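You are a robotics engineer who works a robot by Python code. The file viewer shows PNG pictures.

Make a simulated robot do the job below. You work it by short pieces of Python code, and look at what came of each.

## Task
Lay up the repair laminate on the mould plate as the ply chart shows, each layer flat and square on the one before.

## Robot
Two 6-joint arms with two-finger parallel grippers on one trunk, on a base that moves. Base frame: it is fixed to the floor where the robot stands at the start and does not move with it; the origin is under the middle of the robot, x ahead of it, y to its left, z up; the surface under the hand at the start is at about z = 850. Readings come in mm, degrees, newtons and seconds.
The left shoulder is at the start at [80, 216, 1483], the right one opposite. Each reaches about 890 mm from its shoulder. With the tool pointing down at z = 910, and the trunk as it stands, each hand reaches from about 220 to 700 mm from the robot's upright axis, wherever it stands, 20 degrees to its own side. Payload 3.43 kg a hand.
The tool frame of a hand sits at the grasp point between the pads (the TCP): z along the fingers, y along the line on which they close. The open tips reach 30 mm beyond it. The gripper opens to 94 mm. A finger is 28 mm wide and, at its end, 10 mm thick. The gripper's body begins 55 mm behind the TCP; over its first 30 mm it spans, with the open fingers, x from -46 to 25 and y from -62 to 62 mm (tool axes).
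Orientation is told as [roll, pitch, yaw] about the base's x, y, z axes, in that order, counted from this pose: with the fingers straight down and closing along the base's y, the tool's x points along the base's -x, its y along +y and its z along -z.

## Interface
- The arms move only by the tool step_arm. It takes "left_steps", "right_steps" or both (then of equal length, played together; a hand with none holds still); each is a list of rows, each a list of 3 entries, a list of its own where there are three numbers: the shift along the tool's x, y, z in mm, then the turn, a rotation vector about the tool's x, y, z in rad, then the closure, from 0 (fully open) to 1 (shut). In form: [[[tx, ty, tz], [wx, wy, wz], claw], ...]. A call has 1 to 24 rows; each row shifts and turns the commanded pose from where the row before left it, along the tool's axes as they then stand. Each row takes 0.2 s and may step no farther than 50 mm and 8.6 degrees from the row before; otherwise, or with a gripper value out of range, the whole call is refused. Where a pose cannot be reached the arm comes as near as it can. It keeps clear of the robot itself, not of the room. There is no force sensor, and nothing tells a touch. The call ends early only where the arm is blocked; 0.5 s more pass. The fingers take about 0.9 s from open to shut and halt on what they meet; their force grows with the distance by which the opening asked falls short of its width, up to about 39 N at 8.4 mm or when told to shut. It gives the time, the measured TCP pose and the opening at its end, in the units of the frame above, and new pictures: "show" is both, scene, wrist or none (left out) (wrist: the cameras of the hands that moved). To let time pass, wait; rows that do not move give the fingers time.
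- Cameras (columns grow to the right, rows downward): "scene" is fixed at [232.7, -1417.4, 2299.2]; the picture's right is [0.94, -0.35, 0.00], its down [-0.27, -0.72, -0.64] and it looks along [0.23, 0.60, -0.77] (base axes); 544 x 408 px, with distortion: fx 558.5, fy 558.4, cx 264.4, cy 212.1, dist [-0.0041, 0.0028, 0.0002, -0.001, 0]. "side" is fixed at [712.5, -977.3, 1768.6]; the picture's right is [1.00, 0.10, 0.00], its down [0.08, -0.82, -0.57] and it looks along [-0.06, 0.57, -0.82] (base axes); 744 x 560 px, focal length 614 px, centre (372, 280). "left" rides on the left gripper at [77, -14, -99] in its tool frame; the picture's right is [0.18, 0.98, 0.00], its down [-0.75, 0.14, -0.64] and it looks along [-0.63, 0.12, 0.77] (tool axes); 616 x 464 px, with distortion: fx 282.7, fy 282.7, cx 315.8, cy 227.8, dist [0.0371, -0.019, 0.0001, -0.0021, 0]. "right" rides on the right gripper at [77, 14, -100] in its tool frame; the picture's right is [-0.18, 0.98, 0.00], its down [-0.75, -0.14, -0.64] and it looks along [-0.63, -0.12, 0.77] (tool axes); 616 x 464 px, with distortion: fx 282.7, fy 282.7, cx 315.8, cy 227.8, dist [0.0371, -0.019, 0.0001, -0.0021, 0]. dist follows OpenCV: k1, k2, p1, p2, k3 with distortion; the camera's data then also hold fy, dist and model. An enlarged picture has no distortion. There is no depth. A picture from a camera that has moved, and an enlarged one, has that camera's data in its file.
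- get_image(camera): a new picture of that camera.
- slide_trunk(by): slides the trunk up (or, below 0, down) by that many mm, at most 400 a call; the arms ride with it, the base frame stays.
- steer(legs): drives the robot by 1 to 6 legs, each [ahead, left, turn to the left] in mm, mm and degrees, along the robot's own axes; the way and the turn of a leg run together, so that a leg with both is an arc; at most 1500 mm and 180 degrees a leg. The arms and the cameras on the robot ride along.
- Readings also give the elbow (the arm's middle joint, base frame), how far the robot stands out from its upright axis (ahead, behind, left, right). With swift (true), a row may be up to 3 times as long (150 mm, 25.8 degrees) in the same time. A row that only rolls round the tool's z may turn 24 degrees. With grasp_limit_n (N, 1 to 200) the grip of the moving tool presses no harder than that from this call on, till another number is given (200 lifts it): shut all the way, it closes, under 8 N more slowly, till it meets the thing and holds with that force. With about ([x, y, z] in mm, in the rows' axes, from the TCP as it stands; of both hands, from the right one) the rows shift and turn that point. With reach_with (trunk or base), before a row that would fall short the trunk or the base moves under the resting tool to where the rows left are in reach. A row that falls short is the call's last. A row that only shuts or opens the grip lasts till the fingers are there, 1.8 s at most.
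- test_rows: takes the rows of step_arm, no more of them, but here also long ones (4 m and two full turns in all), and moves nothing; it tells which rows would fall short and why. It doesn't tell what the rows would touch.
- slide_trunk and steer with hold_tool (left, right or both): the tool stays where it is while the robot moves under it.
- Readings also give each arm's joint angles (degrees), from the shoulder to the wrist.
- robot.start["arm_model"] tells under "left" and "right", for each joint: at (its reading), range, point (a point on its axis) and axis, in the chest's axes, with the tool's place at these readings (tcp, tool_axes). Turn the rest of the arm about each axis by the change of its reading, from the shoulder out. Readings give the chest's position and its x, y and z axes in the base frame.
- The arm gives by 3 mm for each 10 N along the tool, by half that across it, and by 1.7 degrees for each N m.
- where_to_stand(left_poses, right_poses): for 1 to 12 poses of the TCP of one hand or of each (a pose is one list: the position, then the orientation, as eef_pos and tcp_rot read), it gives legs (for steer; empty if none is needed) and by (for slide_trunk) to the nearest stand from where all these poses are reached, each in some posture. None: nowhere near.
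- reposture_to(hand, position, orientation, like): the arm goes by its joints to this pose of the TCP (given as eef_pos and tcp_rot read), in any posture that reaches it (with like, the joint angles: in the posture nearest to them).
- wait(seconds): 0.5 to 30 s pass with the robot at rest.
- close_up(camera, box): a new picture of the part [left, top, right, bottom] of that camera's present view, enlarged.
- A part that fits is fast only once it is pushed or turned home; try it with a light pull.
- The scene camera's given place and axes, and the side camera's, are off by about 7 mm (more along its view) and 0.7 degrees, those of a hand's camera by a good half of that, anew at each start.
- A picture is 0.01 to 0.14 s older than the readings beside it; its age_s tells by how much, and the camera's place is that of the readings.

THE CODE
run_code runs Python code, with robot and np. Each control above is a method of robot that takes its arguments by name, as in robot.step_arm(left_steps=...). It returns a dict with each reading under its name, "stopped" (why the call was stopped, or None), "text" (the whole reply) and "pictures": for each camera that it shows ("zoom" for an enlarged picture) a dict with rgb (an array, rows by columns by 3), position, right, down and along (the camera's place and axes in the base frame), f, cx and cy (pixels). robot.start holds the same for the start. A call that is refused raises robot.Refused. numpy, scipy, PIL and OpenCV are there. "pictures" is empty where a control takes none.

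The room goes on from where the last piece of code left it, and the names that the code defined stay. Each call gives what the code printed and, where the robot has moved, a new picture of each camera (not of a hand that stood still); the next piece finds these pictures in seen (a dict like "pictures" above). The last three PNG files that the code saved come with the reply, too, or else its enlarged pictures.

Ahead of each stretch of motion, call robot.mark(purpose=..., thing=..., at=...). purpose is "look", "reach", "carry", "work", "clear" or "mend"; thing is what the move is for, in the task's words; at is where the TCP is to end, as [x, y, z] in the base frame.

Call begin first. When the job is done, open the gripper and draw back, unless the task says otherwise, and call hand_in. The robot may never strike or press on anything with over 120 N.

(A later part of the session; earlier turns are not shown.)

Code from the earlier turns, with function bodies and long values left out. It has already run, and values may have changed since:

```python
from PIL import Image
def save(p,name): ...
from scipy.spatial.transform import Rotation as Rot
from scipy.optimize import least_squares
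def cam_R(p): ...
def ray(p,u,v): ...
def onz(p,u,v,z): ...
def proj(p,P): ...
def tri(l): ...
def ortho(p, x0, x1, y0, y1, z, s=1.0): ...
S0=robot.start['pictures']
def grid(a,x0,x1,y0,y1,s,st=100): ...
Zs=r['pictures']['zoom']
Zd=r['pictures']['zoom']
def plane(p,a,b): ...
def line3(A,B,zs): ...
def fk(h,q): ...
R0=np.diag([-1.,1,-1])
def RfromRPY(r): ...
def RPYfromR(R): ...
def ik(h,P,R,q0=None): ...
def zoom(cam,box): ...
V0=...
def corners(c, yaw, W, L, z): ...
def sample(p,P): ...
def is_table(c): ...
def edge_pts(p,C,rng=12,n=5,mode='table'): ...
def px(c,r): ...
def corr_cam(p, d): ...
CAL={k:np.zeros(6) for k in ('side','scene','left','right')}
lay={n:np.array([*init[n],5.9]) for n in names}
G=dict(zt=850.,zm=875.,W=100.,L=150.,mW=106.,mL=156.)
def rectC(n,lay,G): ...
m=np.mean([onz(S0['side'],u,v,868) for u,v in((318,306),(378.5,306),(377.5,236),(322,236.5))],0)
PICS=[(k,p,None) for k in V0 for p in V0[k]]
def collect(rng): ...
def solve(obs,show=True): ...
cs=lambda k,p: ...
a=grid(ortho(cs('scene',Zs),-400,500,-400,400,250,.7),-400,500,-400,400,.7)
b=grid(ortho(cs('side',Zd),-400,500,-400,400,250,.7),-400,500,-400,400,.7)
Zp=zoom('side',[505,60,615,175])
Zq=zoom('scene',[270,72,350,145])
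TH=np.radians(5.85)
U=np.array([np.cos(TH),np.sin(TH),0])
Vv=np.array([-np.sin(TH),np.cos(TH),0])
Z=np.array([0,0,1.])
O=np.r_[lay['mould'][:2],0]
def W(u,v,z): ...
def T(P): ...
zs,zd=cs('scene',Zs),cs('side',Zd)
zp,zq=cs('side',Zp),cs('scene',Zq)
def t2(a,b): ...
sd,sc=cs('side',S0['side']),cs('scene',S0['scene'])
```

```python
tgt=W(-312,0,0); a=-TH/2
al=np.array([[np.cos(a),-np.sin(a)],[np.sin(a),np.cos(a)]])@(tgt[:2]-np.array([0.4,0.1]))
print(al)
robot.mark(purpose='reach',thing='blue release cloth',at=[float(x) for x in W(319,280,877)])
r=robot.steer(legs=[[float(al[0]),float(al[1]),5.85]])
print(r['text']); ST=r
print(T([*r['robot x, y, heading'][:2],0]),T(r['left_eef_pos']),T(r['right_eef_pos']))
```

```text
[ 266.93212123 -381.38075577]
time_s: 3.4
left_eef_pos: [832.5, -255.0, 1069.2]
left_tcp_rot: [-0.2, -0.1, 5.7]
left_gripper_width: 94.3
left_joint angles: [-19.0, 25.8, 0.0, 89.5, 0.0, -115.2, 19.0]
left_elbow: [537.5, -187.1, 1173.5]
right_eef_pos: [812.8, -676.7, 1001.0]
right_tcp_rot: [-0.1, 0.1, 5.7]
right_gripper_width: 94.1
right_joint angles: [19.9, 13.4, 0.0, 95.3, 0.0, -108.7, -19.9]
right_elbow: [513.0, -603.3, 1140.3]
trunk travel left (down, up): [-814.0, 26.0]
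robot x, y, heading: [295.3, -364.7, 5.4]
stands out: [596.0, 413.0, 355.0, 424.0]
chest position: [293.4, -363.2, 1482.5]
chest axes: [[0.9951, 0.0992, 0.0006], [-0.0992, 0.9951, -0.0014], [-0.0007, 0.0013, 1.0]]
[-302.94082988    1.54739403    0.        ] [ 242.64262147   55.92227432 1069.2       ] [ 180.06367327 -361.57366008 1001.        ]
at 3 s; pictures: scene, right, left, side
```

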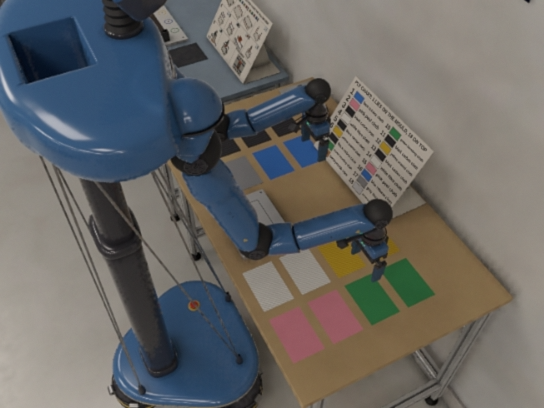

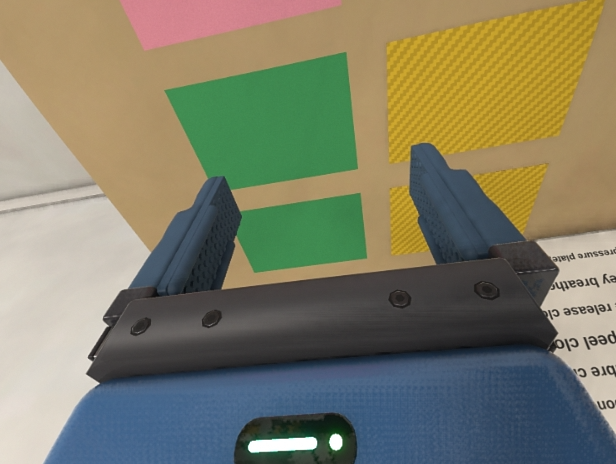

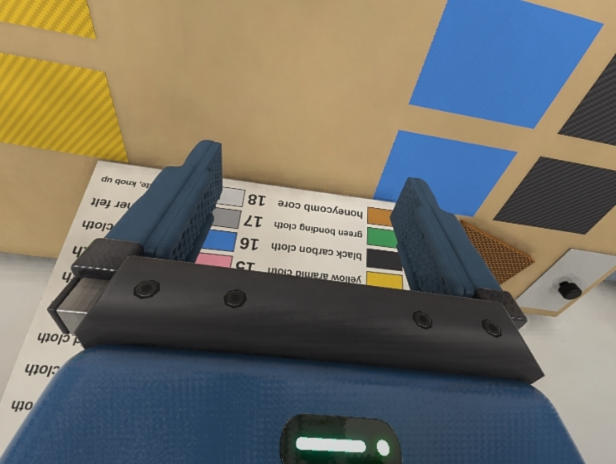

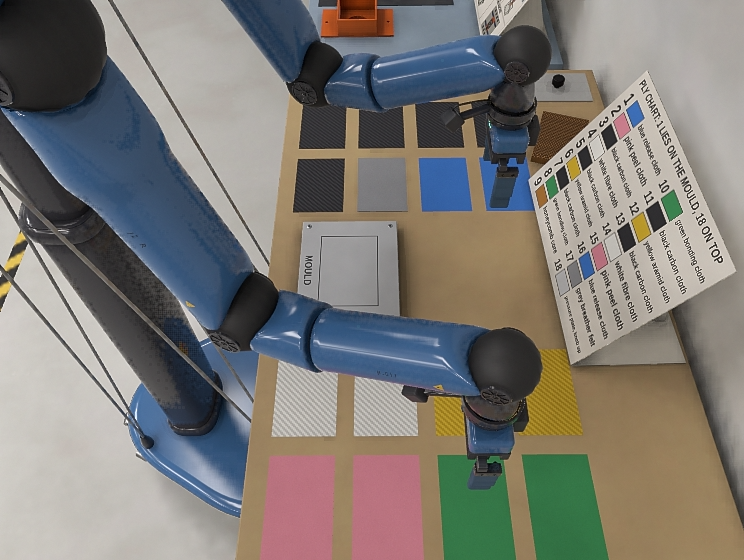

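```python
def localize(k,p,vis=None,rngs=(8,3),verbose=True):
    pc=corr_cam(p,CAL[k])
    for rng in rngs:
        ob=[]
        for n in (vis or lay):
            C=rectC(n,lay,G)
            for e,uv,Q,t in edge_pts(pc,C,rng,mode='line' if n=='mould' else 'table'):
                ob.append((cam_R(pc)@ray(pc,*uv)[1],C[e],C[(e+1)%4]))
        if len(ob)<6: 
            print('few points',len(ob)); return pc
        D=np.array([o[0] for o in ob]);A=np.array([o[1] for o in ob]);B=np.array([o[2] for o in ob])
        def f(x):
            q=corr_cam(pc,x); d=D@cam_R(q); n=np.cross(d,B-A); n/=np.linalg.norm(n,axis=1)[:,None]
            r=np.einsum('ni,ni->n',n,A-q['position'])/.2
            return np.r_[np.sign(r)*np.sqrt(2*np.log1p(r*r/2)),x[:3]/1.5,x[3:]/.003]
        s=least_squares(f,np.zeros(6),x_scale=[1,1,1,.003,.003,.003]); pc=corr_cam(pc,s.x)
    if verbose:
        p0=corr_cam(p,CAL[k]); print(k,len(ob),'shift',(pc['position']-p0['position']).round(1),'rot',np.degrees(Rot.from_matrix(cam_R(pc).T@cam_R(p0)).as_rotvec()).round(2))
    return pc
zl=zoom('left',[0,0,616,464]); zr=zoom('right',[0,0,616,464])
pl=localize('left',zl); pr_=localize('right',zr)
zl2=zoom('left',[360,100,616,330]); save(zl2,'a.png')
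zc=zoom('side',[500,150,600,225]); save(zc,'b.png')
print('chart BR', T(tri([(cs('left',seen['left']),98,160),(cs('side',seen['side']),572,365)])))
for z in (850,860,870): print(z,T(onz(cs('left',seen['left']),98,160,z)).round(),T(onz(cs('left',seen['left']),375,197,z)).round(),T(onz(cs('side',seen['side']),572,365,z)).round(),T(onz(cs('side',seen['side']),529,180,z)).round())
```

```text
left 71 shift [-1.9 -2.7 -1.1] rot [ 0.15  0.14 -0.07]
right 71 shift [ 0.1 -2.7  1.7] rot [-0.14 -0.08  0.08]
chart BR [ 373.60751969 -186.65260782  852.64531944]
850 [ 376. -189.  850.] [364. 159. 850.] [ 374. -186.  850.] [365. 236. 850.]
860 [ 370. -181.  860.] [358. 155. 860.] [ 370. -191.  860.] [361. 226. 860.]
870 [ 363. -174.  870.] [352. 151. 870.] [ 367. -196.  870.] [358. 217. 870.]
at 3 s; pictures: a.png, b.png
```

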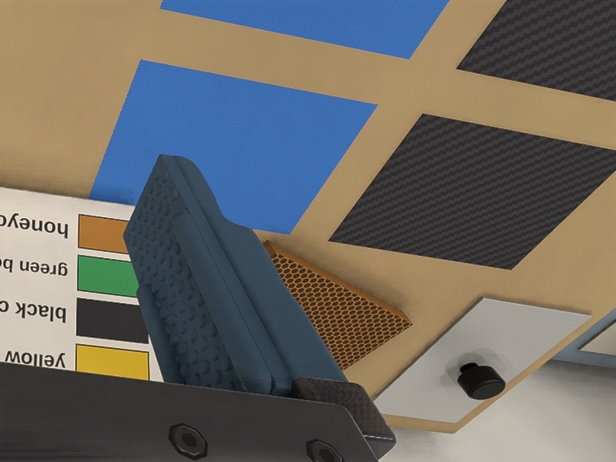

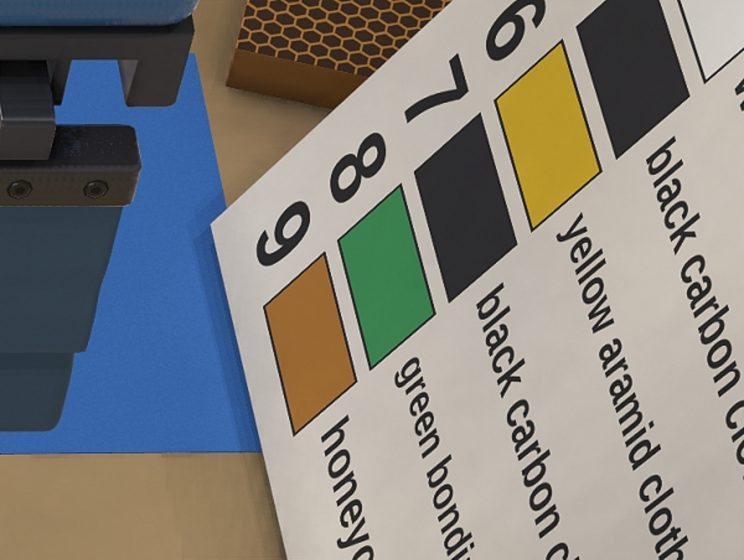

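```python
from scipy.interpolate import PchipInterpolator, CubicSpline
from scipy.spatial.transform import Slerp
Rtab=Rot.from_euler('z',TH).as_matrix()
def RT(roll=0,pitch=0,yaw=0): return Rtab@Rot.from_euler('xyz',[roll,pitch,yaw],degrees=True).as_matrix()@R0
def rd(r,h): return np.array(r[h+'_eef_pos'],float),RfromRPY(r[h+'_tcp_rot'])
# nominal camera mounts in the tool frame
MOUNT={}
for h in ('left','right'):
    L=[]
    for r_,p_ in ((robot.start,S0[h]),(ST,seen[h])):
        P,R=rd(r_,h); L.append((R.T@(p_['position']-P),R.T@cam_R(p_).T))
    MOUNT[h]=(np.mean([l[0] for l in L],0),Rot.from_matrix([l[1] for l in L]).mean().as_matrix()); print(h,[l[0].round(1) for l in L])
def tcp_from_cam(h,pc):
    t,Rm=MOUNT[h]; Rc=cam_R(pc).T; d=CAL[h]
    Rn=Rc@Rot.from_rotvec(d[3:]).as_matrix().T; pn=pc['position']-Rn@d[:3]
    R=Rn@Rm.T; return pn-R@t,R
CMD={'left':list(tcp_from_cam('left',pl))+[0.],'right':list(tcp_from_cam('right',pr_))+[0.]}
def show(P,R): return 'uvz %s rpy %s'%(T(P).round(1),Rot.from_matrix(Rtab.T@R@R0.T).as_euler('xyz',degrees=True).round(2))
for h in CMD: print(h,show(*CMD[h][:2]))
def claw(w): return float(np.clip(1-w/94.2,0,1))
def path(h,wps,vmax=42,n=None,start=None,ease=True):
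    # wps: list of (P, R or None, claw or None); smooth path through them, returns poses per row
    P0,Ra,c0=start or CMD[h]; Ps=[np.array(P0)];Rs=[Ra];cl=[c0]
    for w in wps:
        w=list(w)+[None]*(3-len(w)); Ps.append(np.array(w[0],float));Rs.append(Rs[-1] if w[1] is None else w[1]);cl.append(cl[-1] if w[2] is None else w[2])
    Ps=np.array(Ps);RR=Rot.from_matrix(np.array(Rs))
    seg=np.maximum(np.maximum(np.linalg.norm(np.diff(Ps,axis=0),axis=1),np.degrees((RR[1:]*RR[:-1].inv()).magnitude())*vmax/6.5),1e-3)
    s=np.r_[0,np.cumsum(seg)]; sp=PchipInterpolator(s,T(Ps)); sl=Slerp(s,RR)
    ss=np.linspace(0,s[-1],600); dl=np.maximum(np.linalg.norm(np.diff(sp(ss),axis=0),axis=1),np.diff(ss)*.999); arc=np.r_[0,np.cumsum(dl)]
    if n is None: n=int(np.ceil(arc[-1]/vmax))+(2 if ease and arc[-1]>vmax else 0); n=max(n,1)
    w=np.ones(n)
    if ease and n>=4: w[0]=.45;w[-1]=.3;w[-2]=.7;w[1]=.85
    elif ease and n>1: w[-1]=.5
    si=np.interp(np.cumsum(w)/w.sum()*arc[-1],arc,ss); si=np.clip(si,0,s[-1])
    return [(W(*sp(x)),sl(x).as_matrix(),float(np.interp(x,s,cl))) for x in si]
def rows_of(h,poses):
    P,R,_=CMD[h]; out=[]
    for Q,S,c in poses:
        out.append([[float(x) for x in R.T@(Q-P)],[float(x) for x in Rot.from_matrix(R.T@S).as_rotvec()],float(np.clip(c,0,1))]); P,R=Q,S
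    return out
def pad(p,n): return p+[p[-1]]*(n-len(p))
def test(left=None,right=None):
    n=max(len(left or []),len(right or [])); kw={}
    for h,p in (('left',left),('right',right)):
        if p: kw[h+'_steps']=rows_of(h,pad(p,n))
    print(robot.test_rows(**kw)['text'])
def go(left=None,right=None,**kw):
    global ST
    n=max(len(left or []),len(right or [])); D={h:pad(p,n) for h,p in (('left',left),('right',right)) if p}
    for i in range(0,n,24):
        k=dict(kw)
        for h in D: k[h+'_steps']=rows_of(h,D[h][i:i+24])
        ST=robot.step_arm(**k)
        for h in D: CMD[h]=list(D[h][i:i+24][-1])
        if ST['stopped']:
            print('STOPPED',ST['text'])
            for h in D: CMD[h][:2]=rd(ST,h)
            raise RuntimeError('stopped')
    for h in D: print(h,'t',ST['time_s'],'cmd',T(CMD[h][0]).round(1),'read',show(*rd(ST,h)),'w',ST[h+'_gripper_width'],'q',ST[h+'_joint angles'],'trunk',ST['trunk travel left (down, up)'][1])
    return ST
def trunk(by,**kw):
    global ST
    b=ST['trunk travel left (down, up)'][1]; ST=robot.slide_trunk(by=float(by),**kw); d=b-ST['trunk travel left (down, up)'][1]
    for h in CMD:
        if kw.get('hold_tool') not in (h,'both'): CMD[h][0]=CMD[h][0]+d*Z
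    print('trunk moved',d,ST['stopped'])
def look(h,vis=None,name=None,verbose=True):
    p=zoom(h,[0,0,616,464]); pc=localize(h,p,vis,verbose=verbose); P,R=tcp_from_cam(h,pc)
    print(h,'by camera',show(P,R),'| minus cmd',(T(P)-T(CMD[h][0])).round(1))
    if name: save(p,name)
    return P,R,pc
print({n:T(np.r_[lay[n][:2],0])[:2].round(1) for n in lay})
p=path('left',[(W(300,230,1000),RT(),claw(44)),(W(319,269,920),),(W(319,269,875),)])
test(left=p)
```

```text
left [array([  77.1,  -13.2, -100. ]), array([ 75.8, -14.8, -99.7])]
right [array([  75.5,   13.1, -100.2]), array([ 76.2,  13.8, -98.6])]
left uvz [ 241.    53.1 1067.9] rpy [-0.01 -0.04 -0.12]
right uvz [ 179.7 -363.9 1002. ] rpy [-0.19  0.05 -0.09]
{'k0': array([-65., 410.]), 'k1': array([ 63.1, 410.1]), 'k2': array([191.3, 410.1]), 'k3': array([319.4, 410.1]), 'k4': array([-65. , 229.8]), 'felt': array([ 62.9, 229.7]), 'b0': array([191.2, 229.8]), 'b1': array([319.3, 229.9]), 'w0': array([ -65.1, -230.1]), 'w1': array([  63. , -230.2]), 'y0': array([ 191.2, -230.2]), 'y1': array([ 319.4, -230.2]), 'p0': array([ -65.2, -410.5]), 'p1': array([  63. , -410.5]), 'g0': array([ 191.1, -410.5]), 'g1': array([ 319.4, -410.5]), 'mould': array([0., 0.])}
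every row is in reach
at 3 s; pictures: scene, side
```

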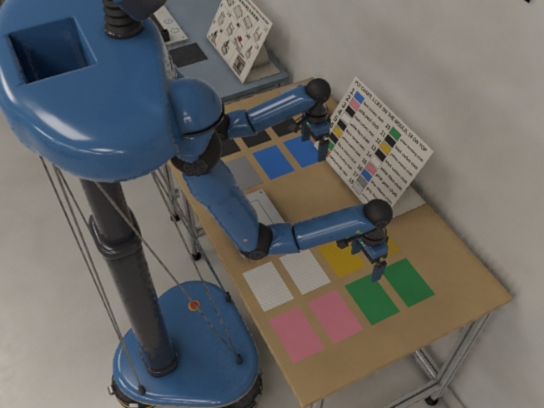

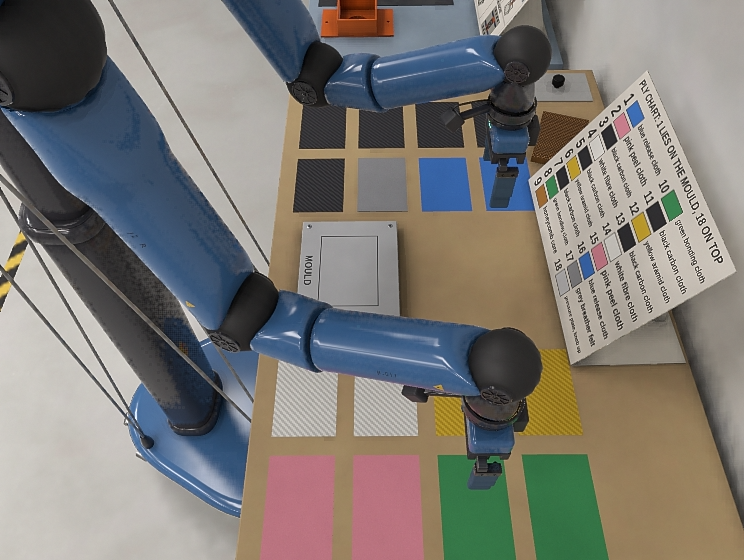

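```python
MOUNT['left']=(np.array([76.6,-14,-99.5]),MOUNT['left'][1]); MOUNT['right']=(np.array([76.6,14,-99.5]),MOUNT['right'][1])
robot.mark(purpose='reach',thing='blue release cloth',at=[float(x) for x in W(319,269,876)])
go(left=path('left',[(W(295,220,990),RT(),claw(44)),(W(319,269,915),),(W(319,269,888),)]))
P,R,pc=look('left',name='a.png')
save(zoom('side',[450,110,570,225]),'b.png')
```

```text
left t 5.9 cmd [319. 269. 888.] read uvz [322.3 270.8 890.5] rpy [-0.2   0.2  -0.25] w 43.4 q [5.9, 38.6, 0.0, 34.6, 0.1, -73.4, -6.0] trunk 26.0
left 27 shift [-0.7 -2.4 -1.1] rot [ 0.08  0.04 -0.13]
left by camera uvz [321.8 268.4 889.1] rpy [-0.12  0.24 -0.22] | minus cmd [ 2.8 -0.6  1.1]
at 6 s; pictures: scene, left, side, a.png, b.png
```

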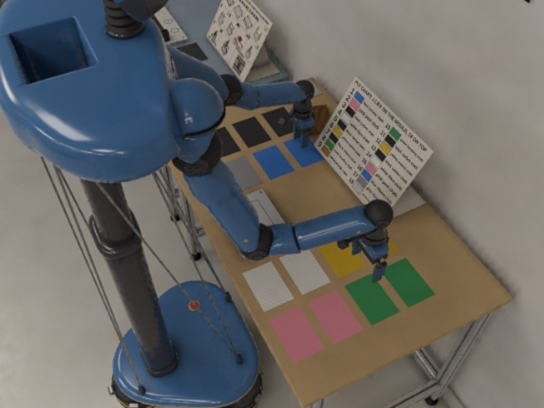

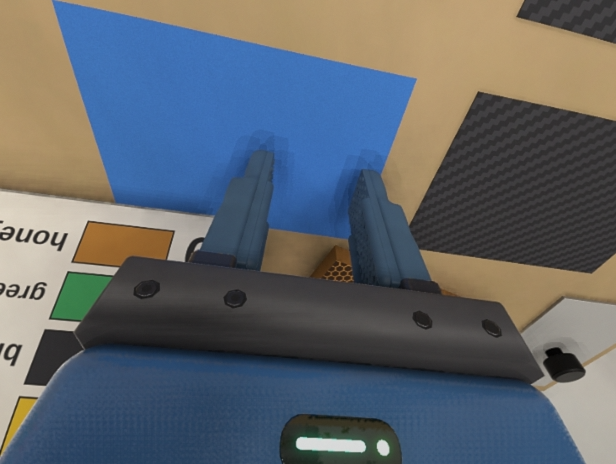

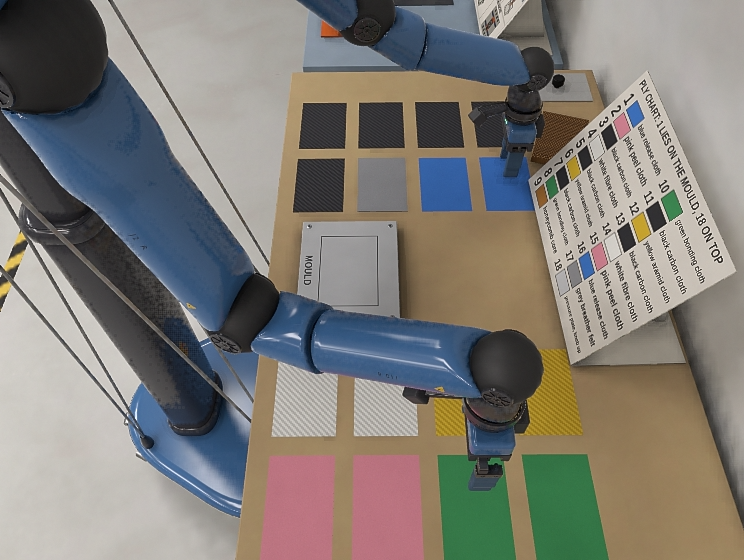

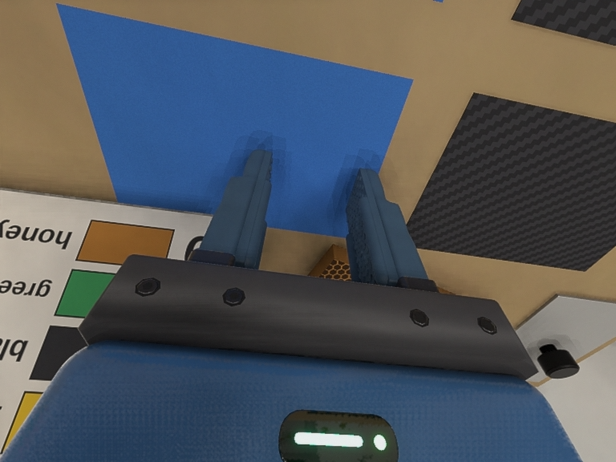

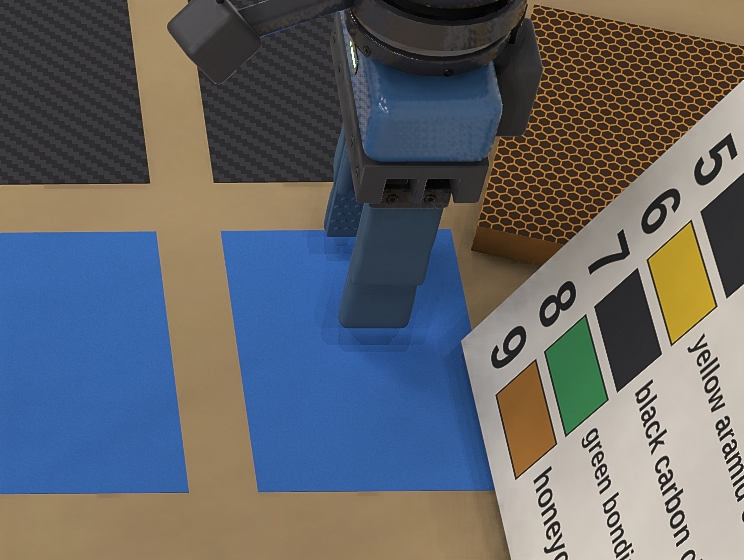

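```python
CMD['left'][0]=P.copy(); CMD['left'][1]=R.copy()
go(left=path('left',[(W(319.3,268,875.5),RT())],n=3))
P,R,pc=look('left',name='a.png')
save(zoom('side',[470,130,570,215]),'b.png')
```

```text
left t 6.7 cmd [319.3 268.  875.5] read uvz [320.7 270.3 881.9] rpy [ 0.1  -0.5   0.25] w 43.4 q [5.9, 39.4, 0.0, 31.1, 0.0, -69.9, -5.4] trunk 26.0
left 26 shift [ 0.7 -1.5 -1. ] rot [-0.02  0.09 -0.19]
left by camera uvz [320.4 267.7 880.1] rpy [-0.04 -0.63  0.19] | minus cmd [ 1.1 -0.3  4.6]
at 7 s; pictures: scene, left, side, a.png, b.png
```

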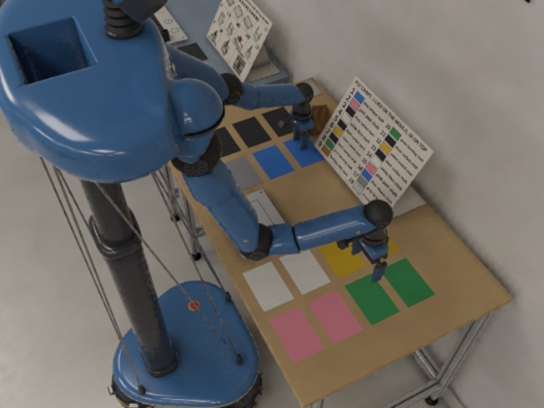

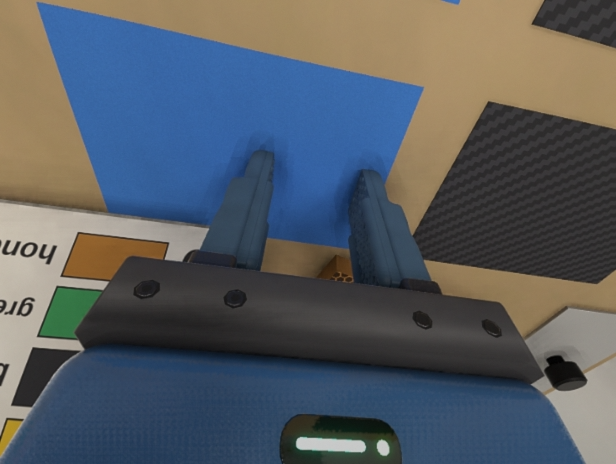

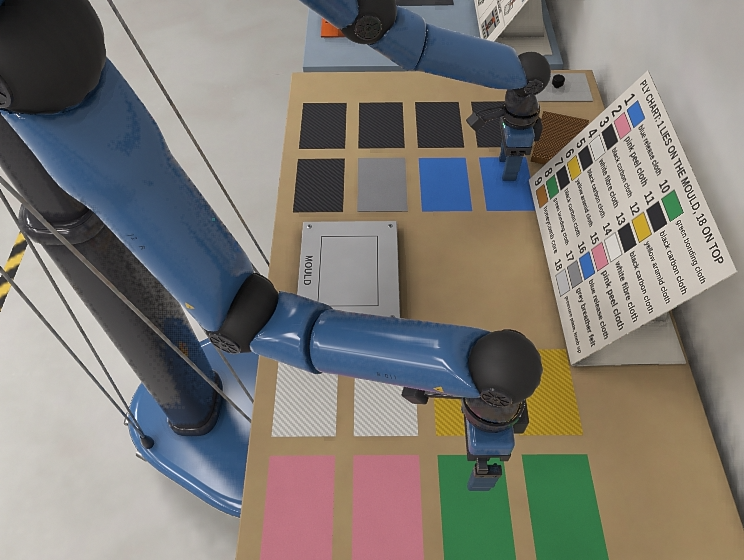

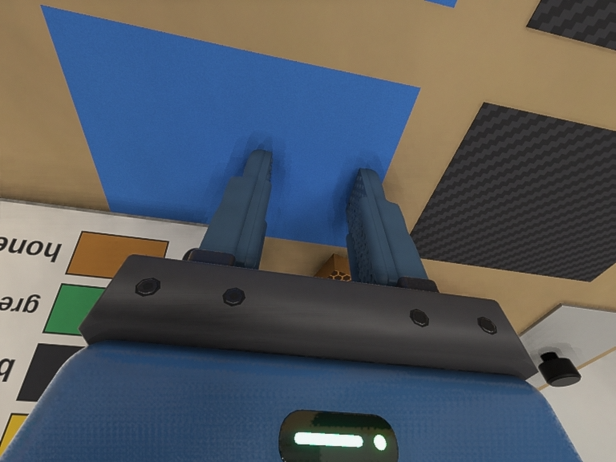

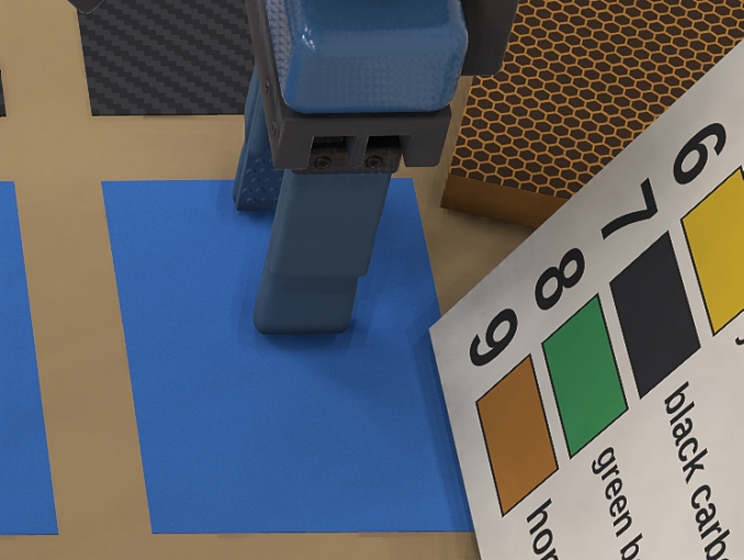

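```python
Pc,Rc,_=CMD['left']
go(left=[(Pc+Z*0.5,Rc,claw(30)),(Pc+Z*1,Rc,claw(15)),(Pc+Z*1.5,Rc,1.),(Pc+Z*1.5,Rc,1.),(Pc+Z*1.5,Rc,1.)])
save(zoom('left',[150,40,480,288]),'a.png')
save(zoom('side',[470,130,570,215]),'b.png')
save(zoom('scene',[270,115,340,175]),'c.png')
```

```text
left t 9.8 cmd [319.3 268.  877. ] read uvz [321.5 268.  880.3] rpy [ 0.3  -0.4   0.35] w 2.0 q [5.6, 39.2, 0.0, 31.7, -0.2, -70.5, -5.0] trunk 26.0
at 10 s; pictures: scene, left, side, a.png, b.png, c.png
```

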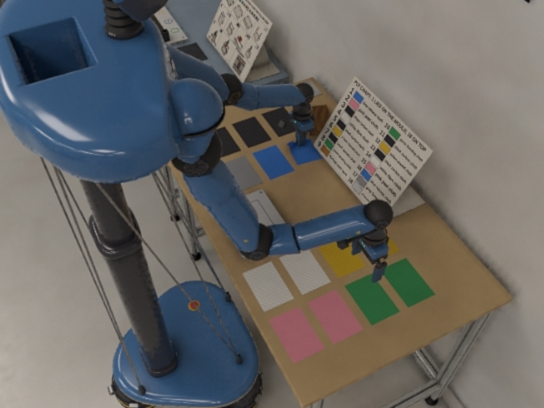

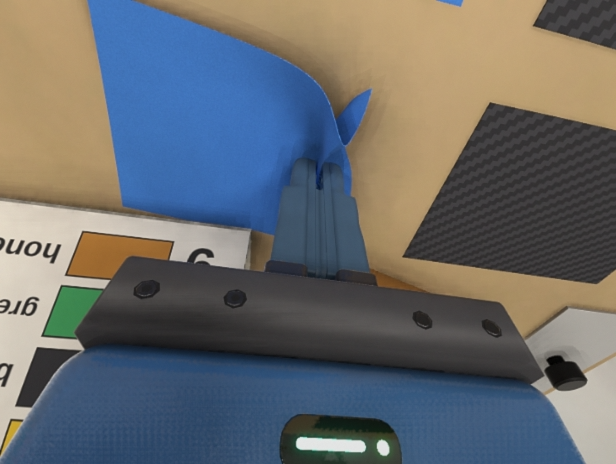

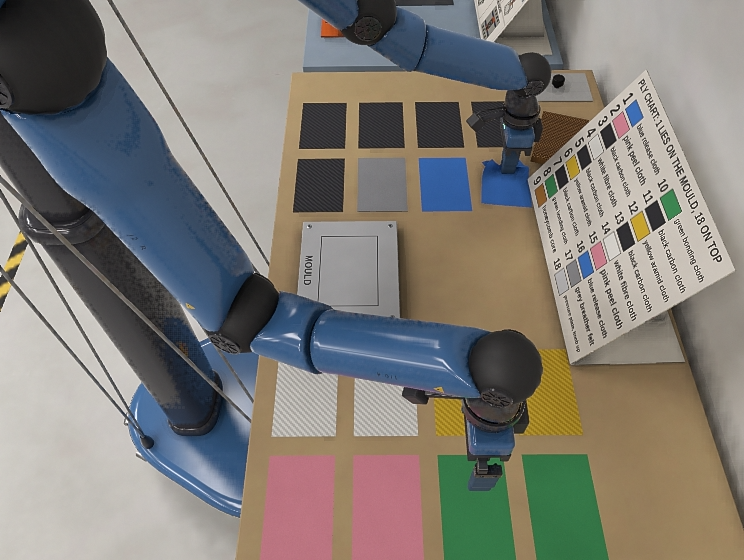

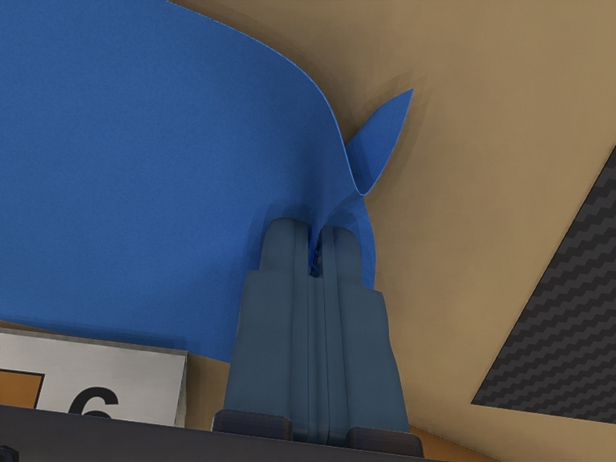

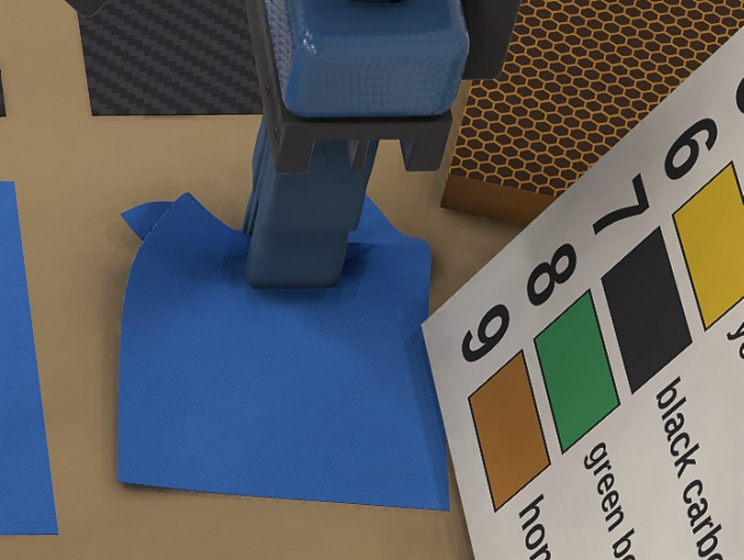

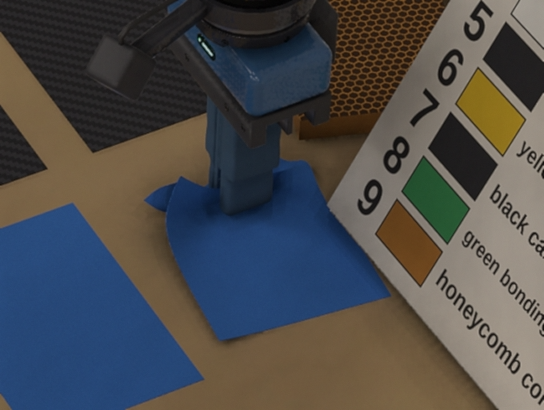

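```python
robot.mark(purpose='carry',thing='blue release cloth',at=[float(x) for x in W(0,39,902)])
go(left=path('left',[(W(302,268,895),),(W(270,235,975),),(W(190,130,1015),)],vmax=35))
save(zoom('left',[110,20,520,328]),'a.png')
c=proj(cs('side',S0['side']),W(190,110,950))[0]; save(zoom('side',[c[0]-70,c[1]-53,c[0]+70,c[1]+53]),'b.png')
c=proj(cs('scene',S0['scene']),W(190,110,950))[0]; save(zoom('scene',[c[0]-45,c[1]-34,c[0]+45,c[1]+34]),'c.png')
```

```text
left t 12.1 cmd [ 190.  130. 1015.] read uvz [ 191.5  129.1 1014.5] rpy [ 0.3  -0.1   0.35] w 2.0 q [-12.0, 12.4, 0.0, 99.4, -0.5, -111.7, 12.4] trunk 26.0
at 12 s; pictures: scene, left, side, a.png, b.png, c.png
```

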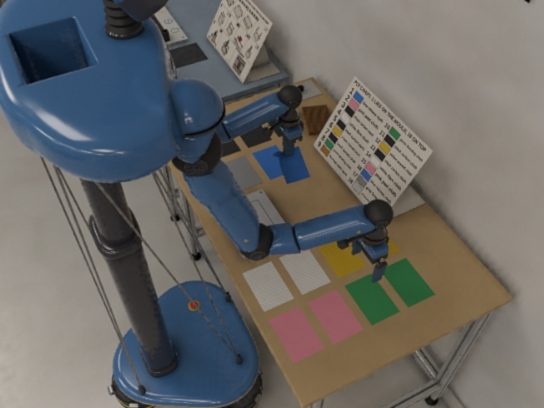

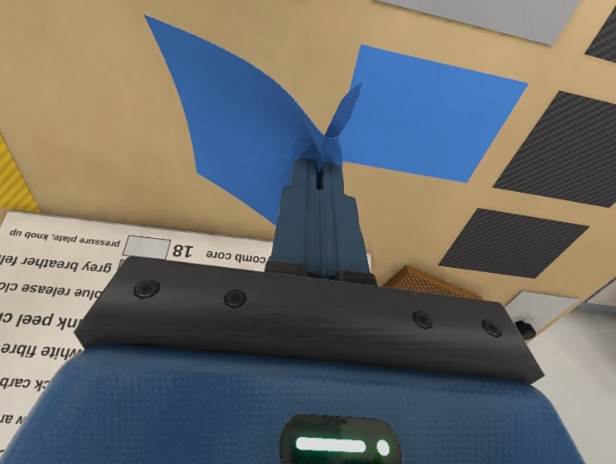

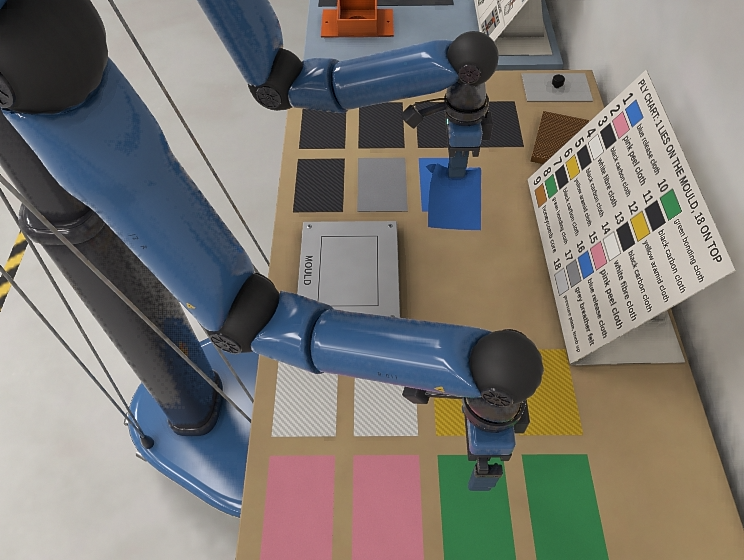

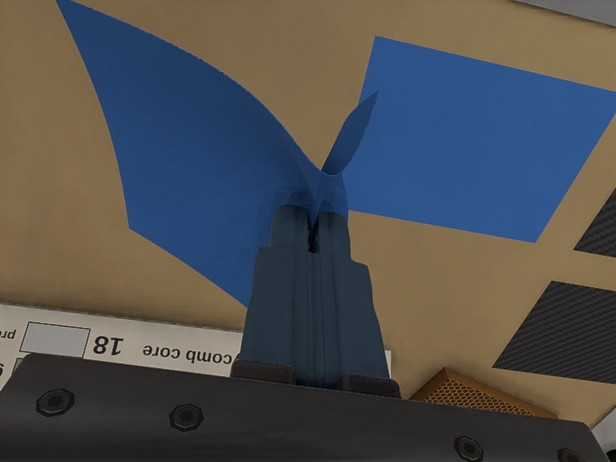

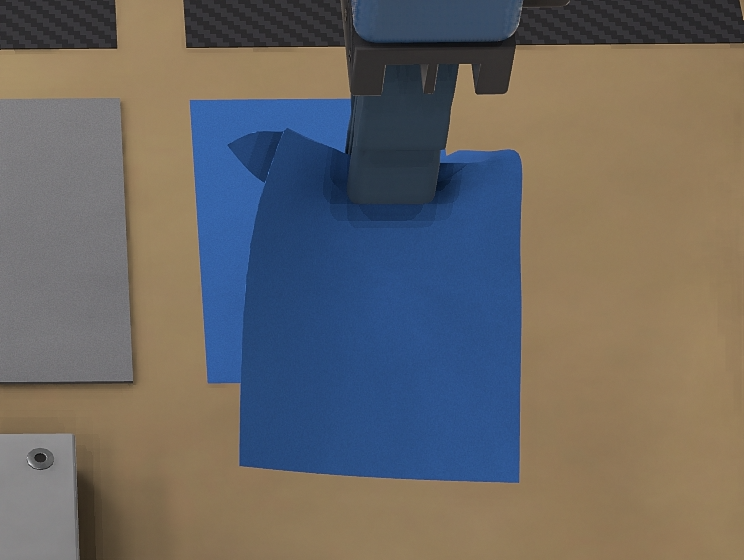

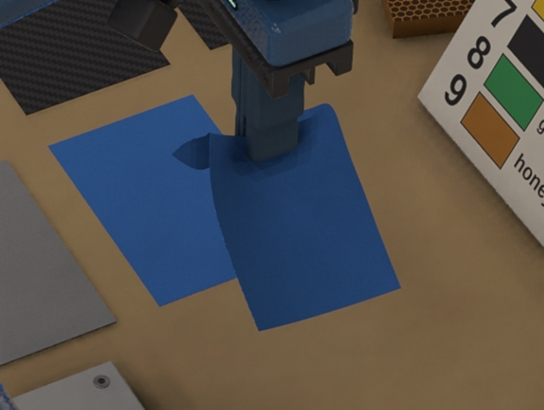

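```python
c=proj(cs('side',S0['side']),W(190,110,950))[0]; A=cs('side',zoom('side',[c[0]-70,c[1]-53,c[0]+70,c[1]+53]))
c=proj(cs('scene',S0['scene']),W(190,110,950))[0]; B=cs('scene',zoom('scene',[c[0]-45,c[1]-34,c[0]+45,c[1]+34]))
P,R,pc=look('left',vis=['k2','k3','felt','k1'])
Lh=dict(seen['left']); 
for k in ('position','right','down','along'): Lh[k]=pc[k]
for nm,a,b,l in (('near free',(240,466),(259,330),(144,15)),('far free',(519,482),(400,288),(197,172)),('near short',(228,145),(172,155),(362,83))):
    print(nm,(T(tri([(A,*a),(B,*b),(Lh,*l)]))-T(P)).round(1),(T(tri([(A,*a),(Lh,*l)]))-T(P)).round(1))
```

```text
left 40 shift [-2.5 -2.4 -0.2] rot [ 0.04 -0.04 -0.14]
left by camera uvz [ 188.5  126.7 1014.2] rpy [ 0.39 -0.16  0.26] | minus cmd [-1.5 -3.3 -0.8]
near free [-48.3 -91.7 -69.6] [-48.4 -91.9 -70.2]
far free [ 47.3 -81.5 -92.2] [ 47.4 -81.6 -92.5]
near short [-49.7   9.2 -23.8] [-49.7   9.2 -23.8]
at 12 s; pictures: 058_zoom.png, 059_zoom.png, 060_zoom.png
```

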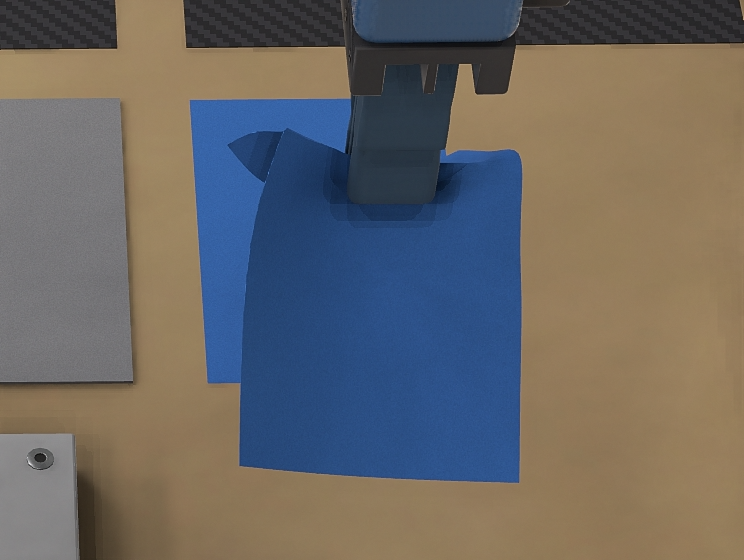

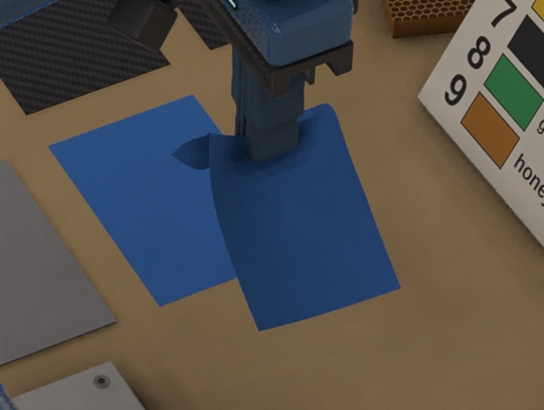

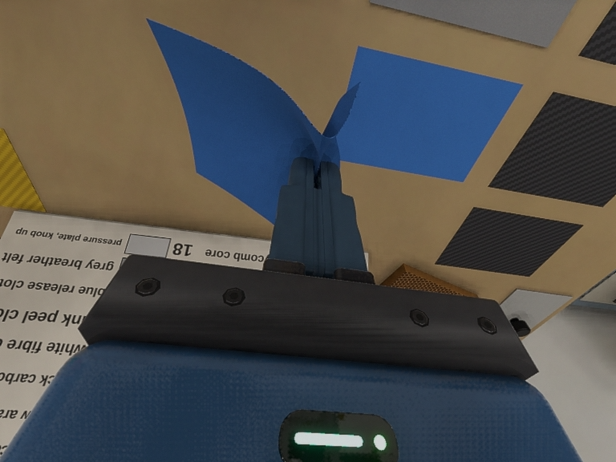

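```python
CMD['left'][0]=P.copy(); CMD['left'][1]=R.copy()
pl_=path('left',[(W(30,35,990),RT()),(W(0,28,950),),(W(0,36,908),)],vmax=32)
pr2=path('right',[(W(63,-410,945),RT(),claw(44))],n=len(pl_))
test(pl_,pr2)
go(pl_,pr2)
P,R,pc=look('left',vis=['mould','felt','k4','b0','w0','w1','y0'],name='a.png')
def zs_(cam,P,w):
    c=proj(cs(cam,S0[cam]),P)[0]; return zoom(cam,[c[0]-w,c[1]-w*.75,c[0]+w,c[1]+w*.75])
save(zs_('side',W(0,0,875),75),'b.png')
```

```text
every row is in reach
left t 15.4 cmd [ -0.  36. 908.] read uvz [8.00e-01 4.11e+01 9.10e+02] rpy [-0.1  -0.1  -0.15] w 2.0 q [-37.9, -11.5, 0.0, 107.1, 0.0, -95.5, 37.9] trunk 26.0
right t 15.4 cmd [  63. -410.  945.] read uvz [  64.6 -410.9  941.8] rpy [ 0.3  -0.1  -0.05] w 48.0 q [34.0, -0.8, 0.0, 102.5, 0.3, -101.8, -34.0] trunk 26.0
left 44 shift [-2.4 -0.5 -1.1] rot [ 0.24 -0.   -0.03]
left by camera uvz [ -1.4  40.6 907.9] rpy [ 0.06 -0.11 -0.09] | minus cmd [-1.4  4.6 -0.1]
at 15 s; pictures: scene, right, left, side, a.png, b.png
```

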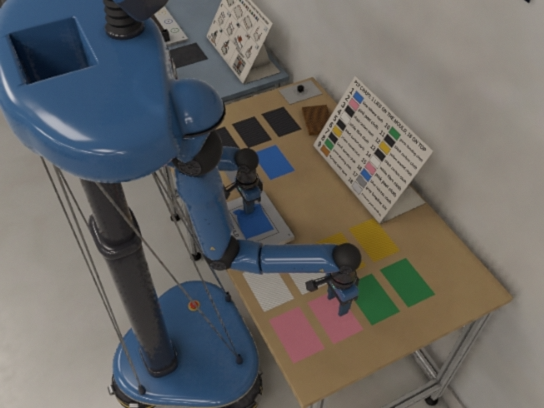

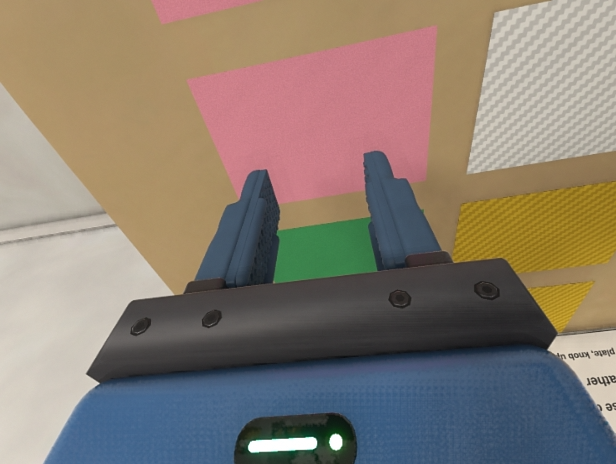

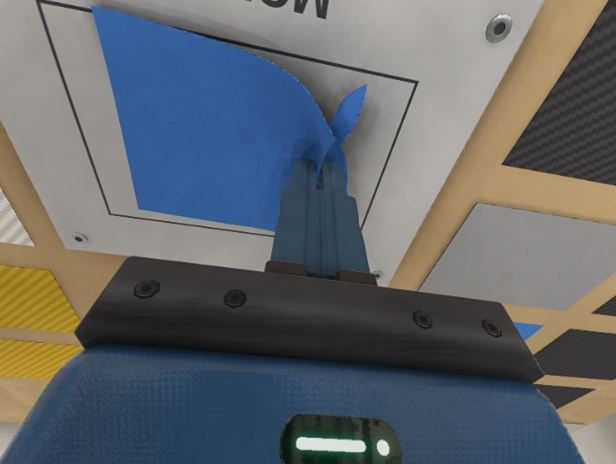

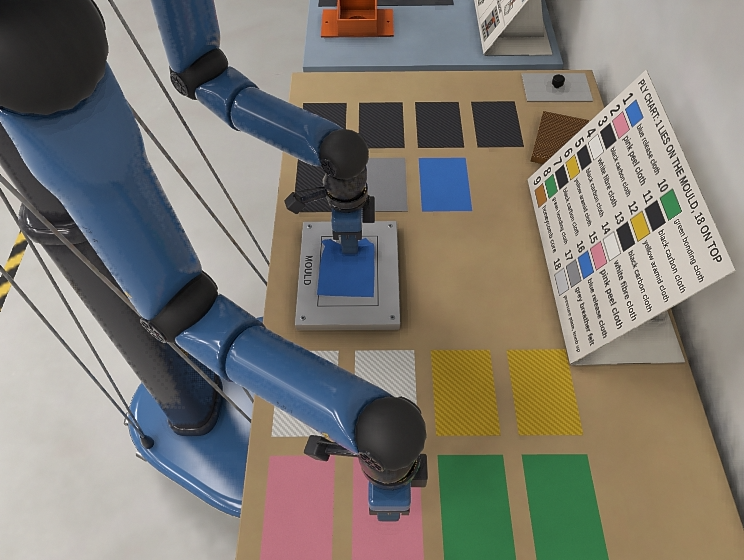

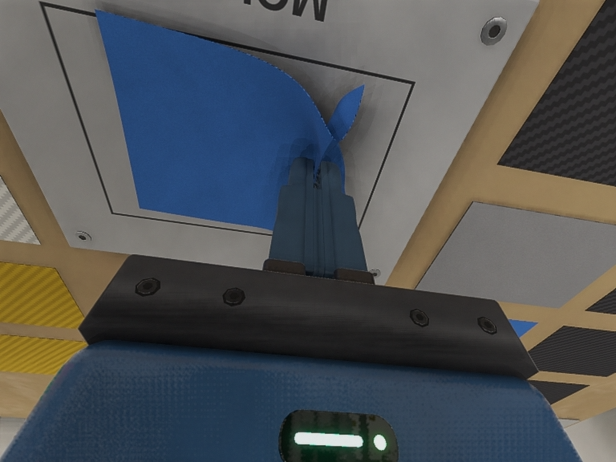

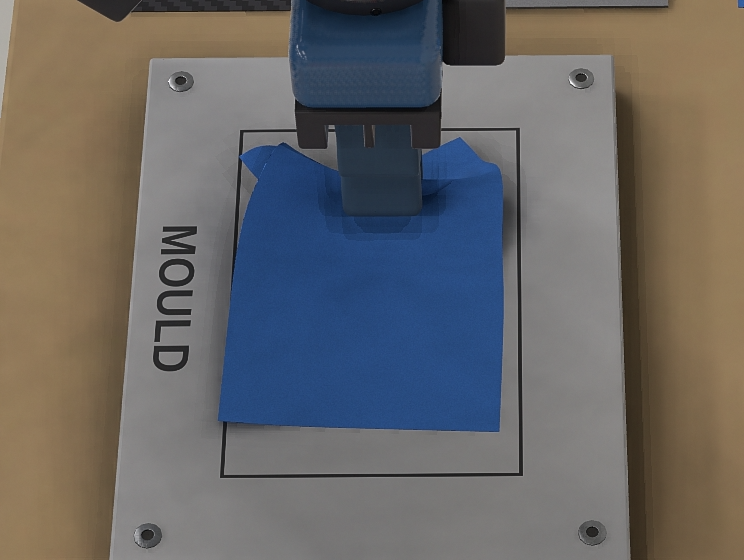

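```python
CMD['left'][0]=P.copy(); CMD['left'][1]=R.copy()
Q=W(1.5,37.7,899.2); Rq=RT()
go(left=path('left',[(Q,Rq)],n=3)+[(Q,Rq,claw(w)) for w in (10,21,32,43,43)])
P,R,pc=look('left',vis=['mould','felt','k4','b0','w0','w1','y0'],name='a.png')
save(zs_('side',W(0,0,875),75),'b.png')
```

```text
left t 17.8 cmd [  1.5  37.7 899.2] read uvz [  4.4  37.4 900.6] rpy [-0.1  -0.2  -0.05] w 42.5 q [-37.9, -10.7, 0.0, 104.9, 0.0, -94.0, 38.0] trunk 26.0
left 36 shift [-1.9 -0.6 -0.7] rot [ 0.21  0.04 -0.11]
left by camera uvz [  2.3  37.  899.8] rpy [ 0.03 -0.23 -0.06] | minus cmd [ 0.8 -0.7  0.6]
at 18 s; pictures: scene, right, left, side, a.png, b.png
```

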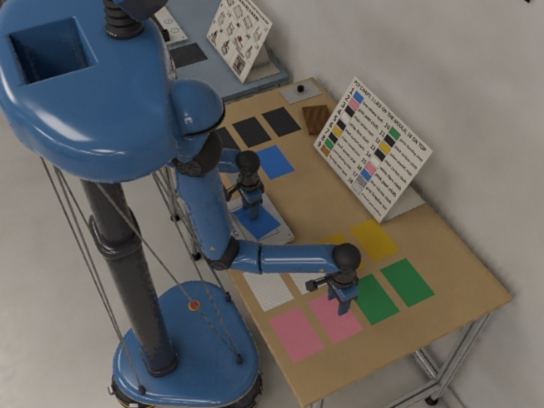

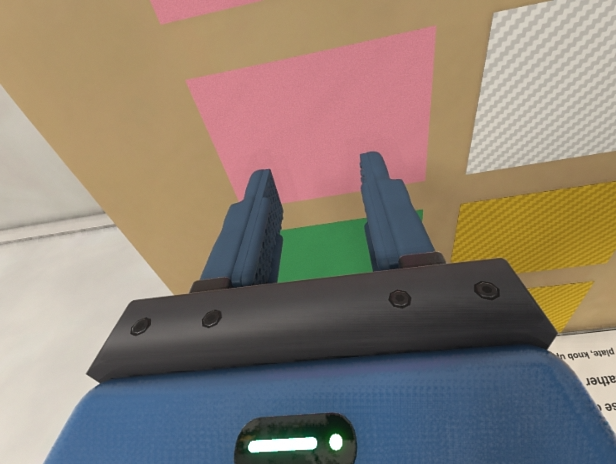

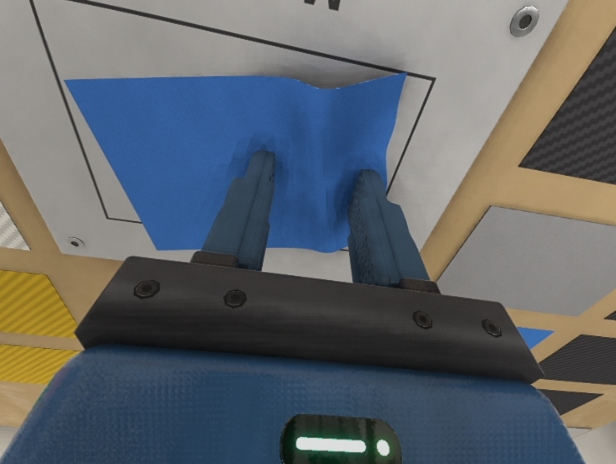

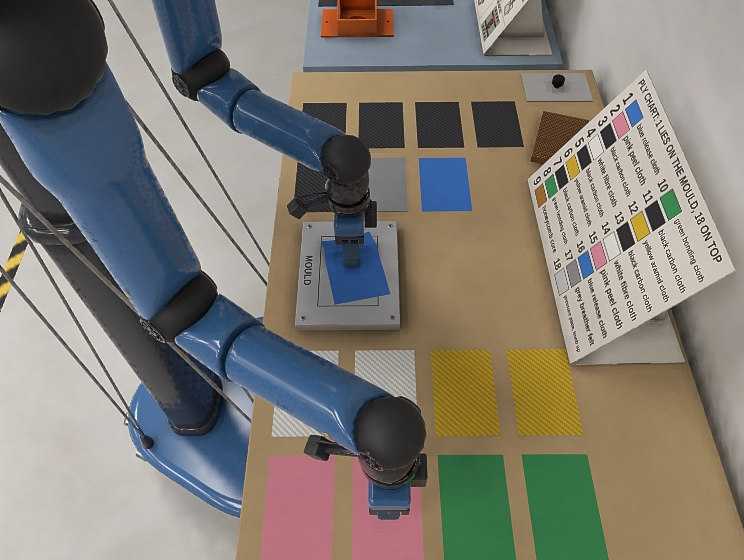

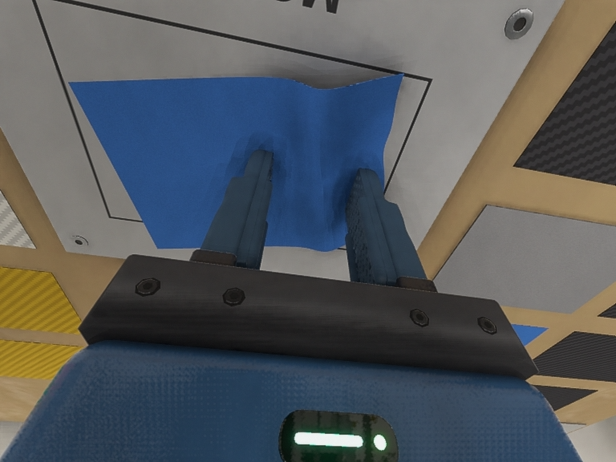

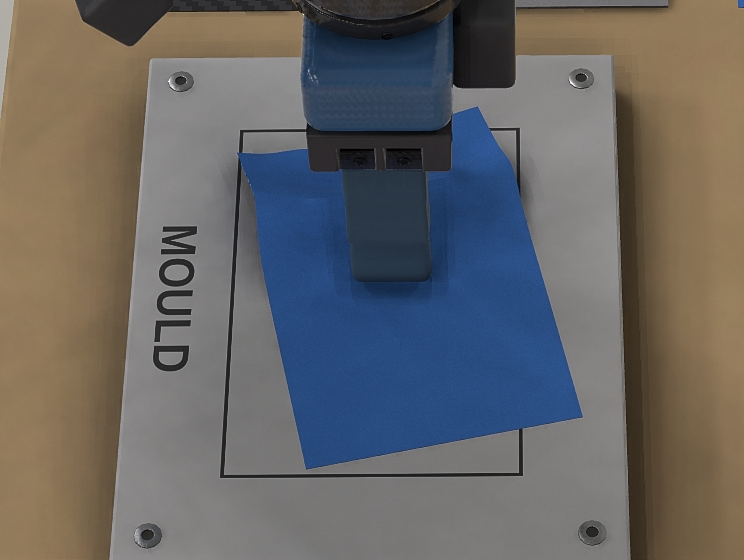

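```python
A=cs('side',zs_('side',W(0,0,875),75))
for nm,a,l in (('near right',(306,468),(69,82)),('far right',(582,417),(158,248)),('near left',(238,153),(403,73))):
    print(nm,T(tri([(A,*a),(pc,*l)])).round(1),T(onz(pc,*l,868.5)).round(1))
print(T(onz(A,478,107,872)).round(1))
save(zoom('left',[200,40,460,270]),'a.png'); save(zs_('scene',W(0,0,875),42),'b.png')
```

```text
near right [-23.2 -74.6 867.5] [-23.7 -73.9 868.5]
far right [ 74.3 -53.7 867.1] [ 72.7 -52.9 868.5]
near left [-53.3  63.7 871.3] [-53.2  64.5 868.5]
[ 37.4  84.8 872. ]
at 18 s; pictures: a.png, b.png
```

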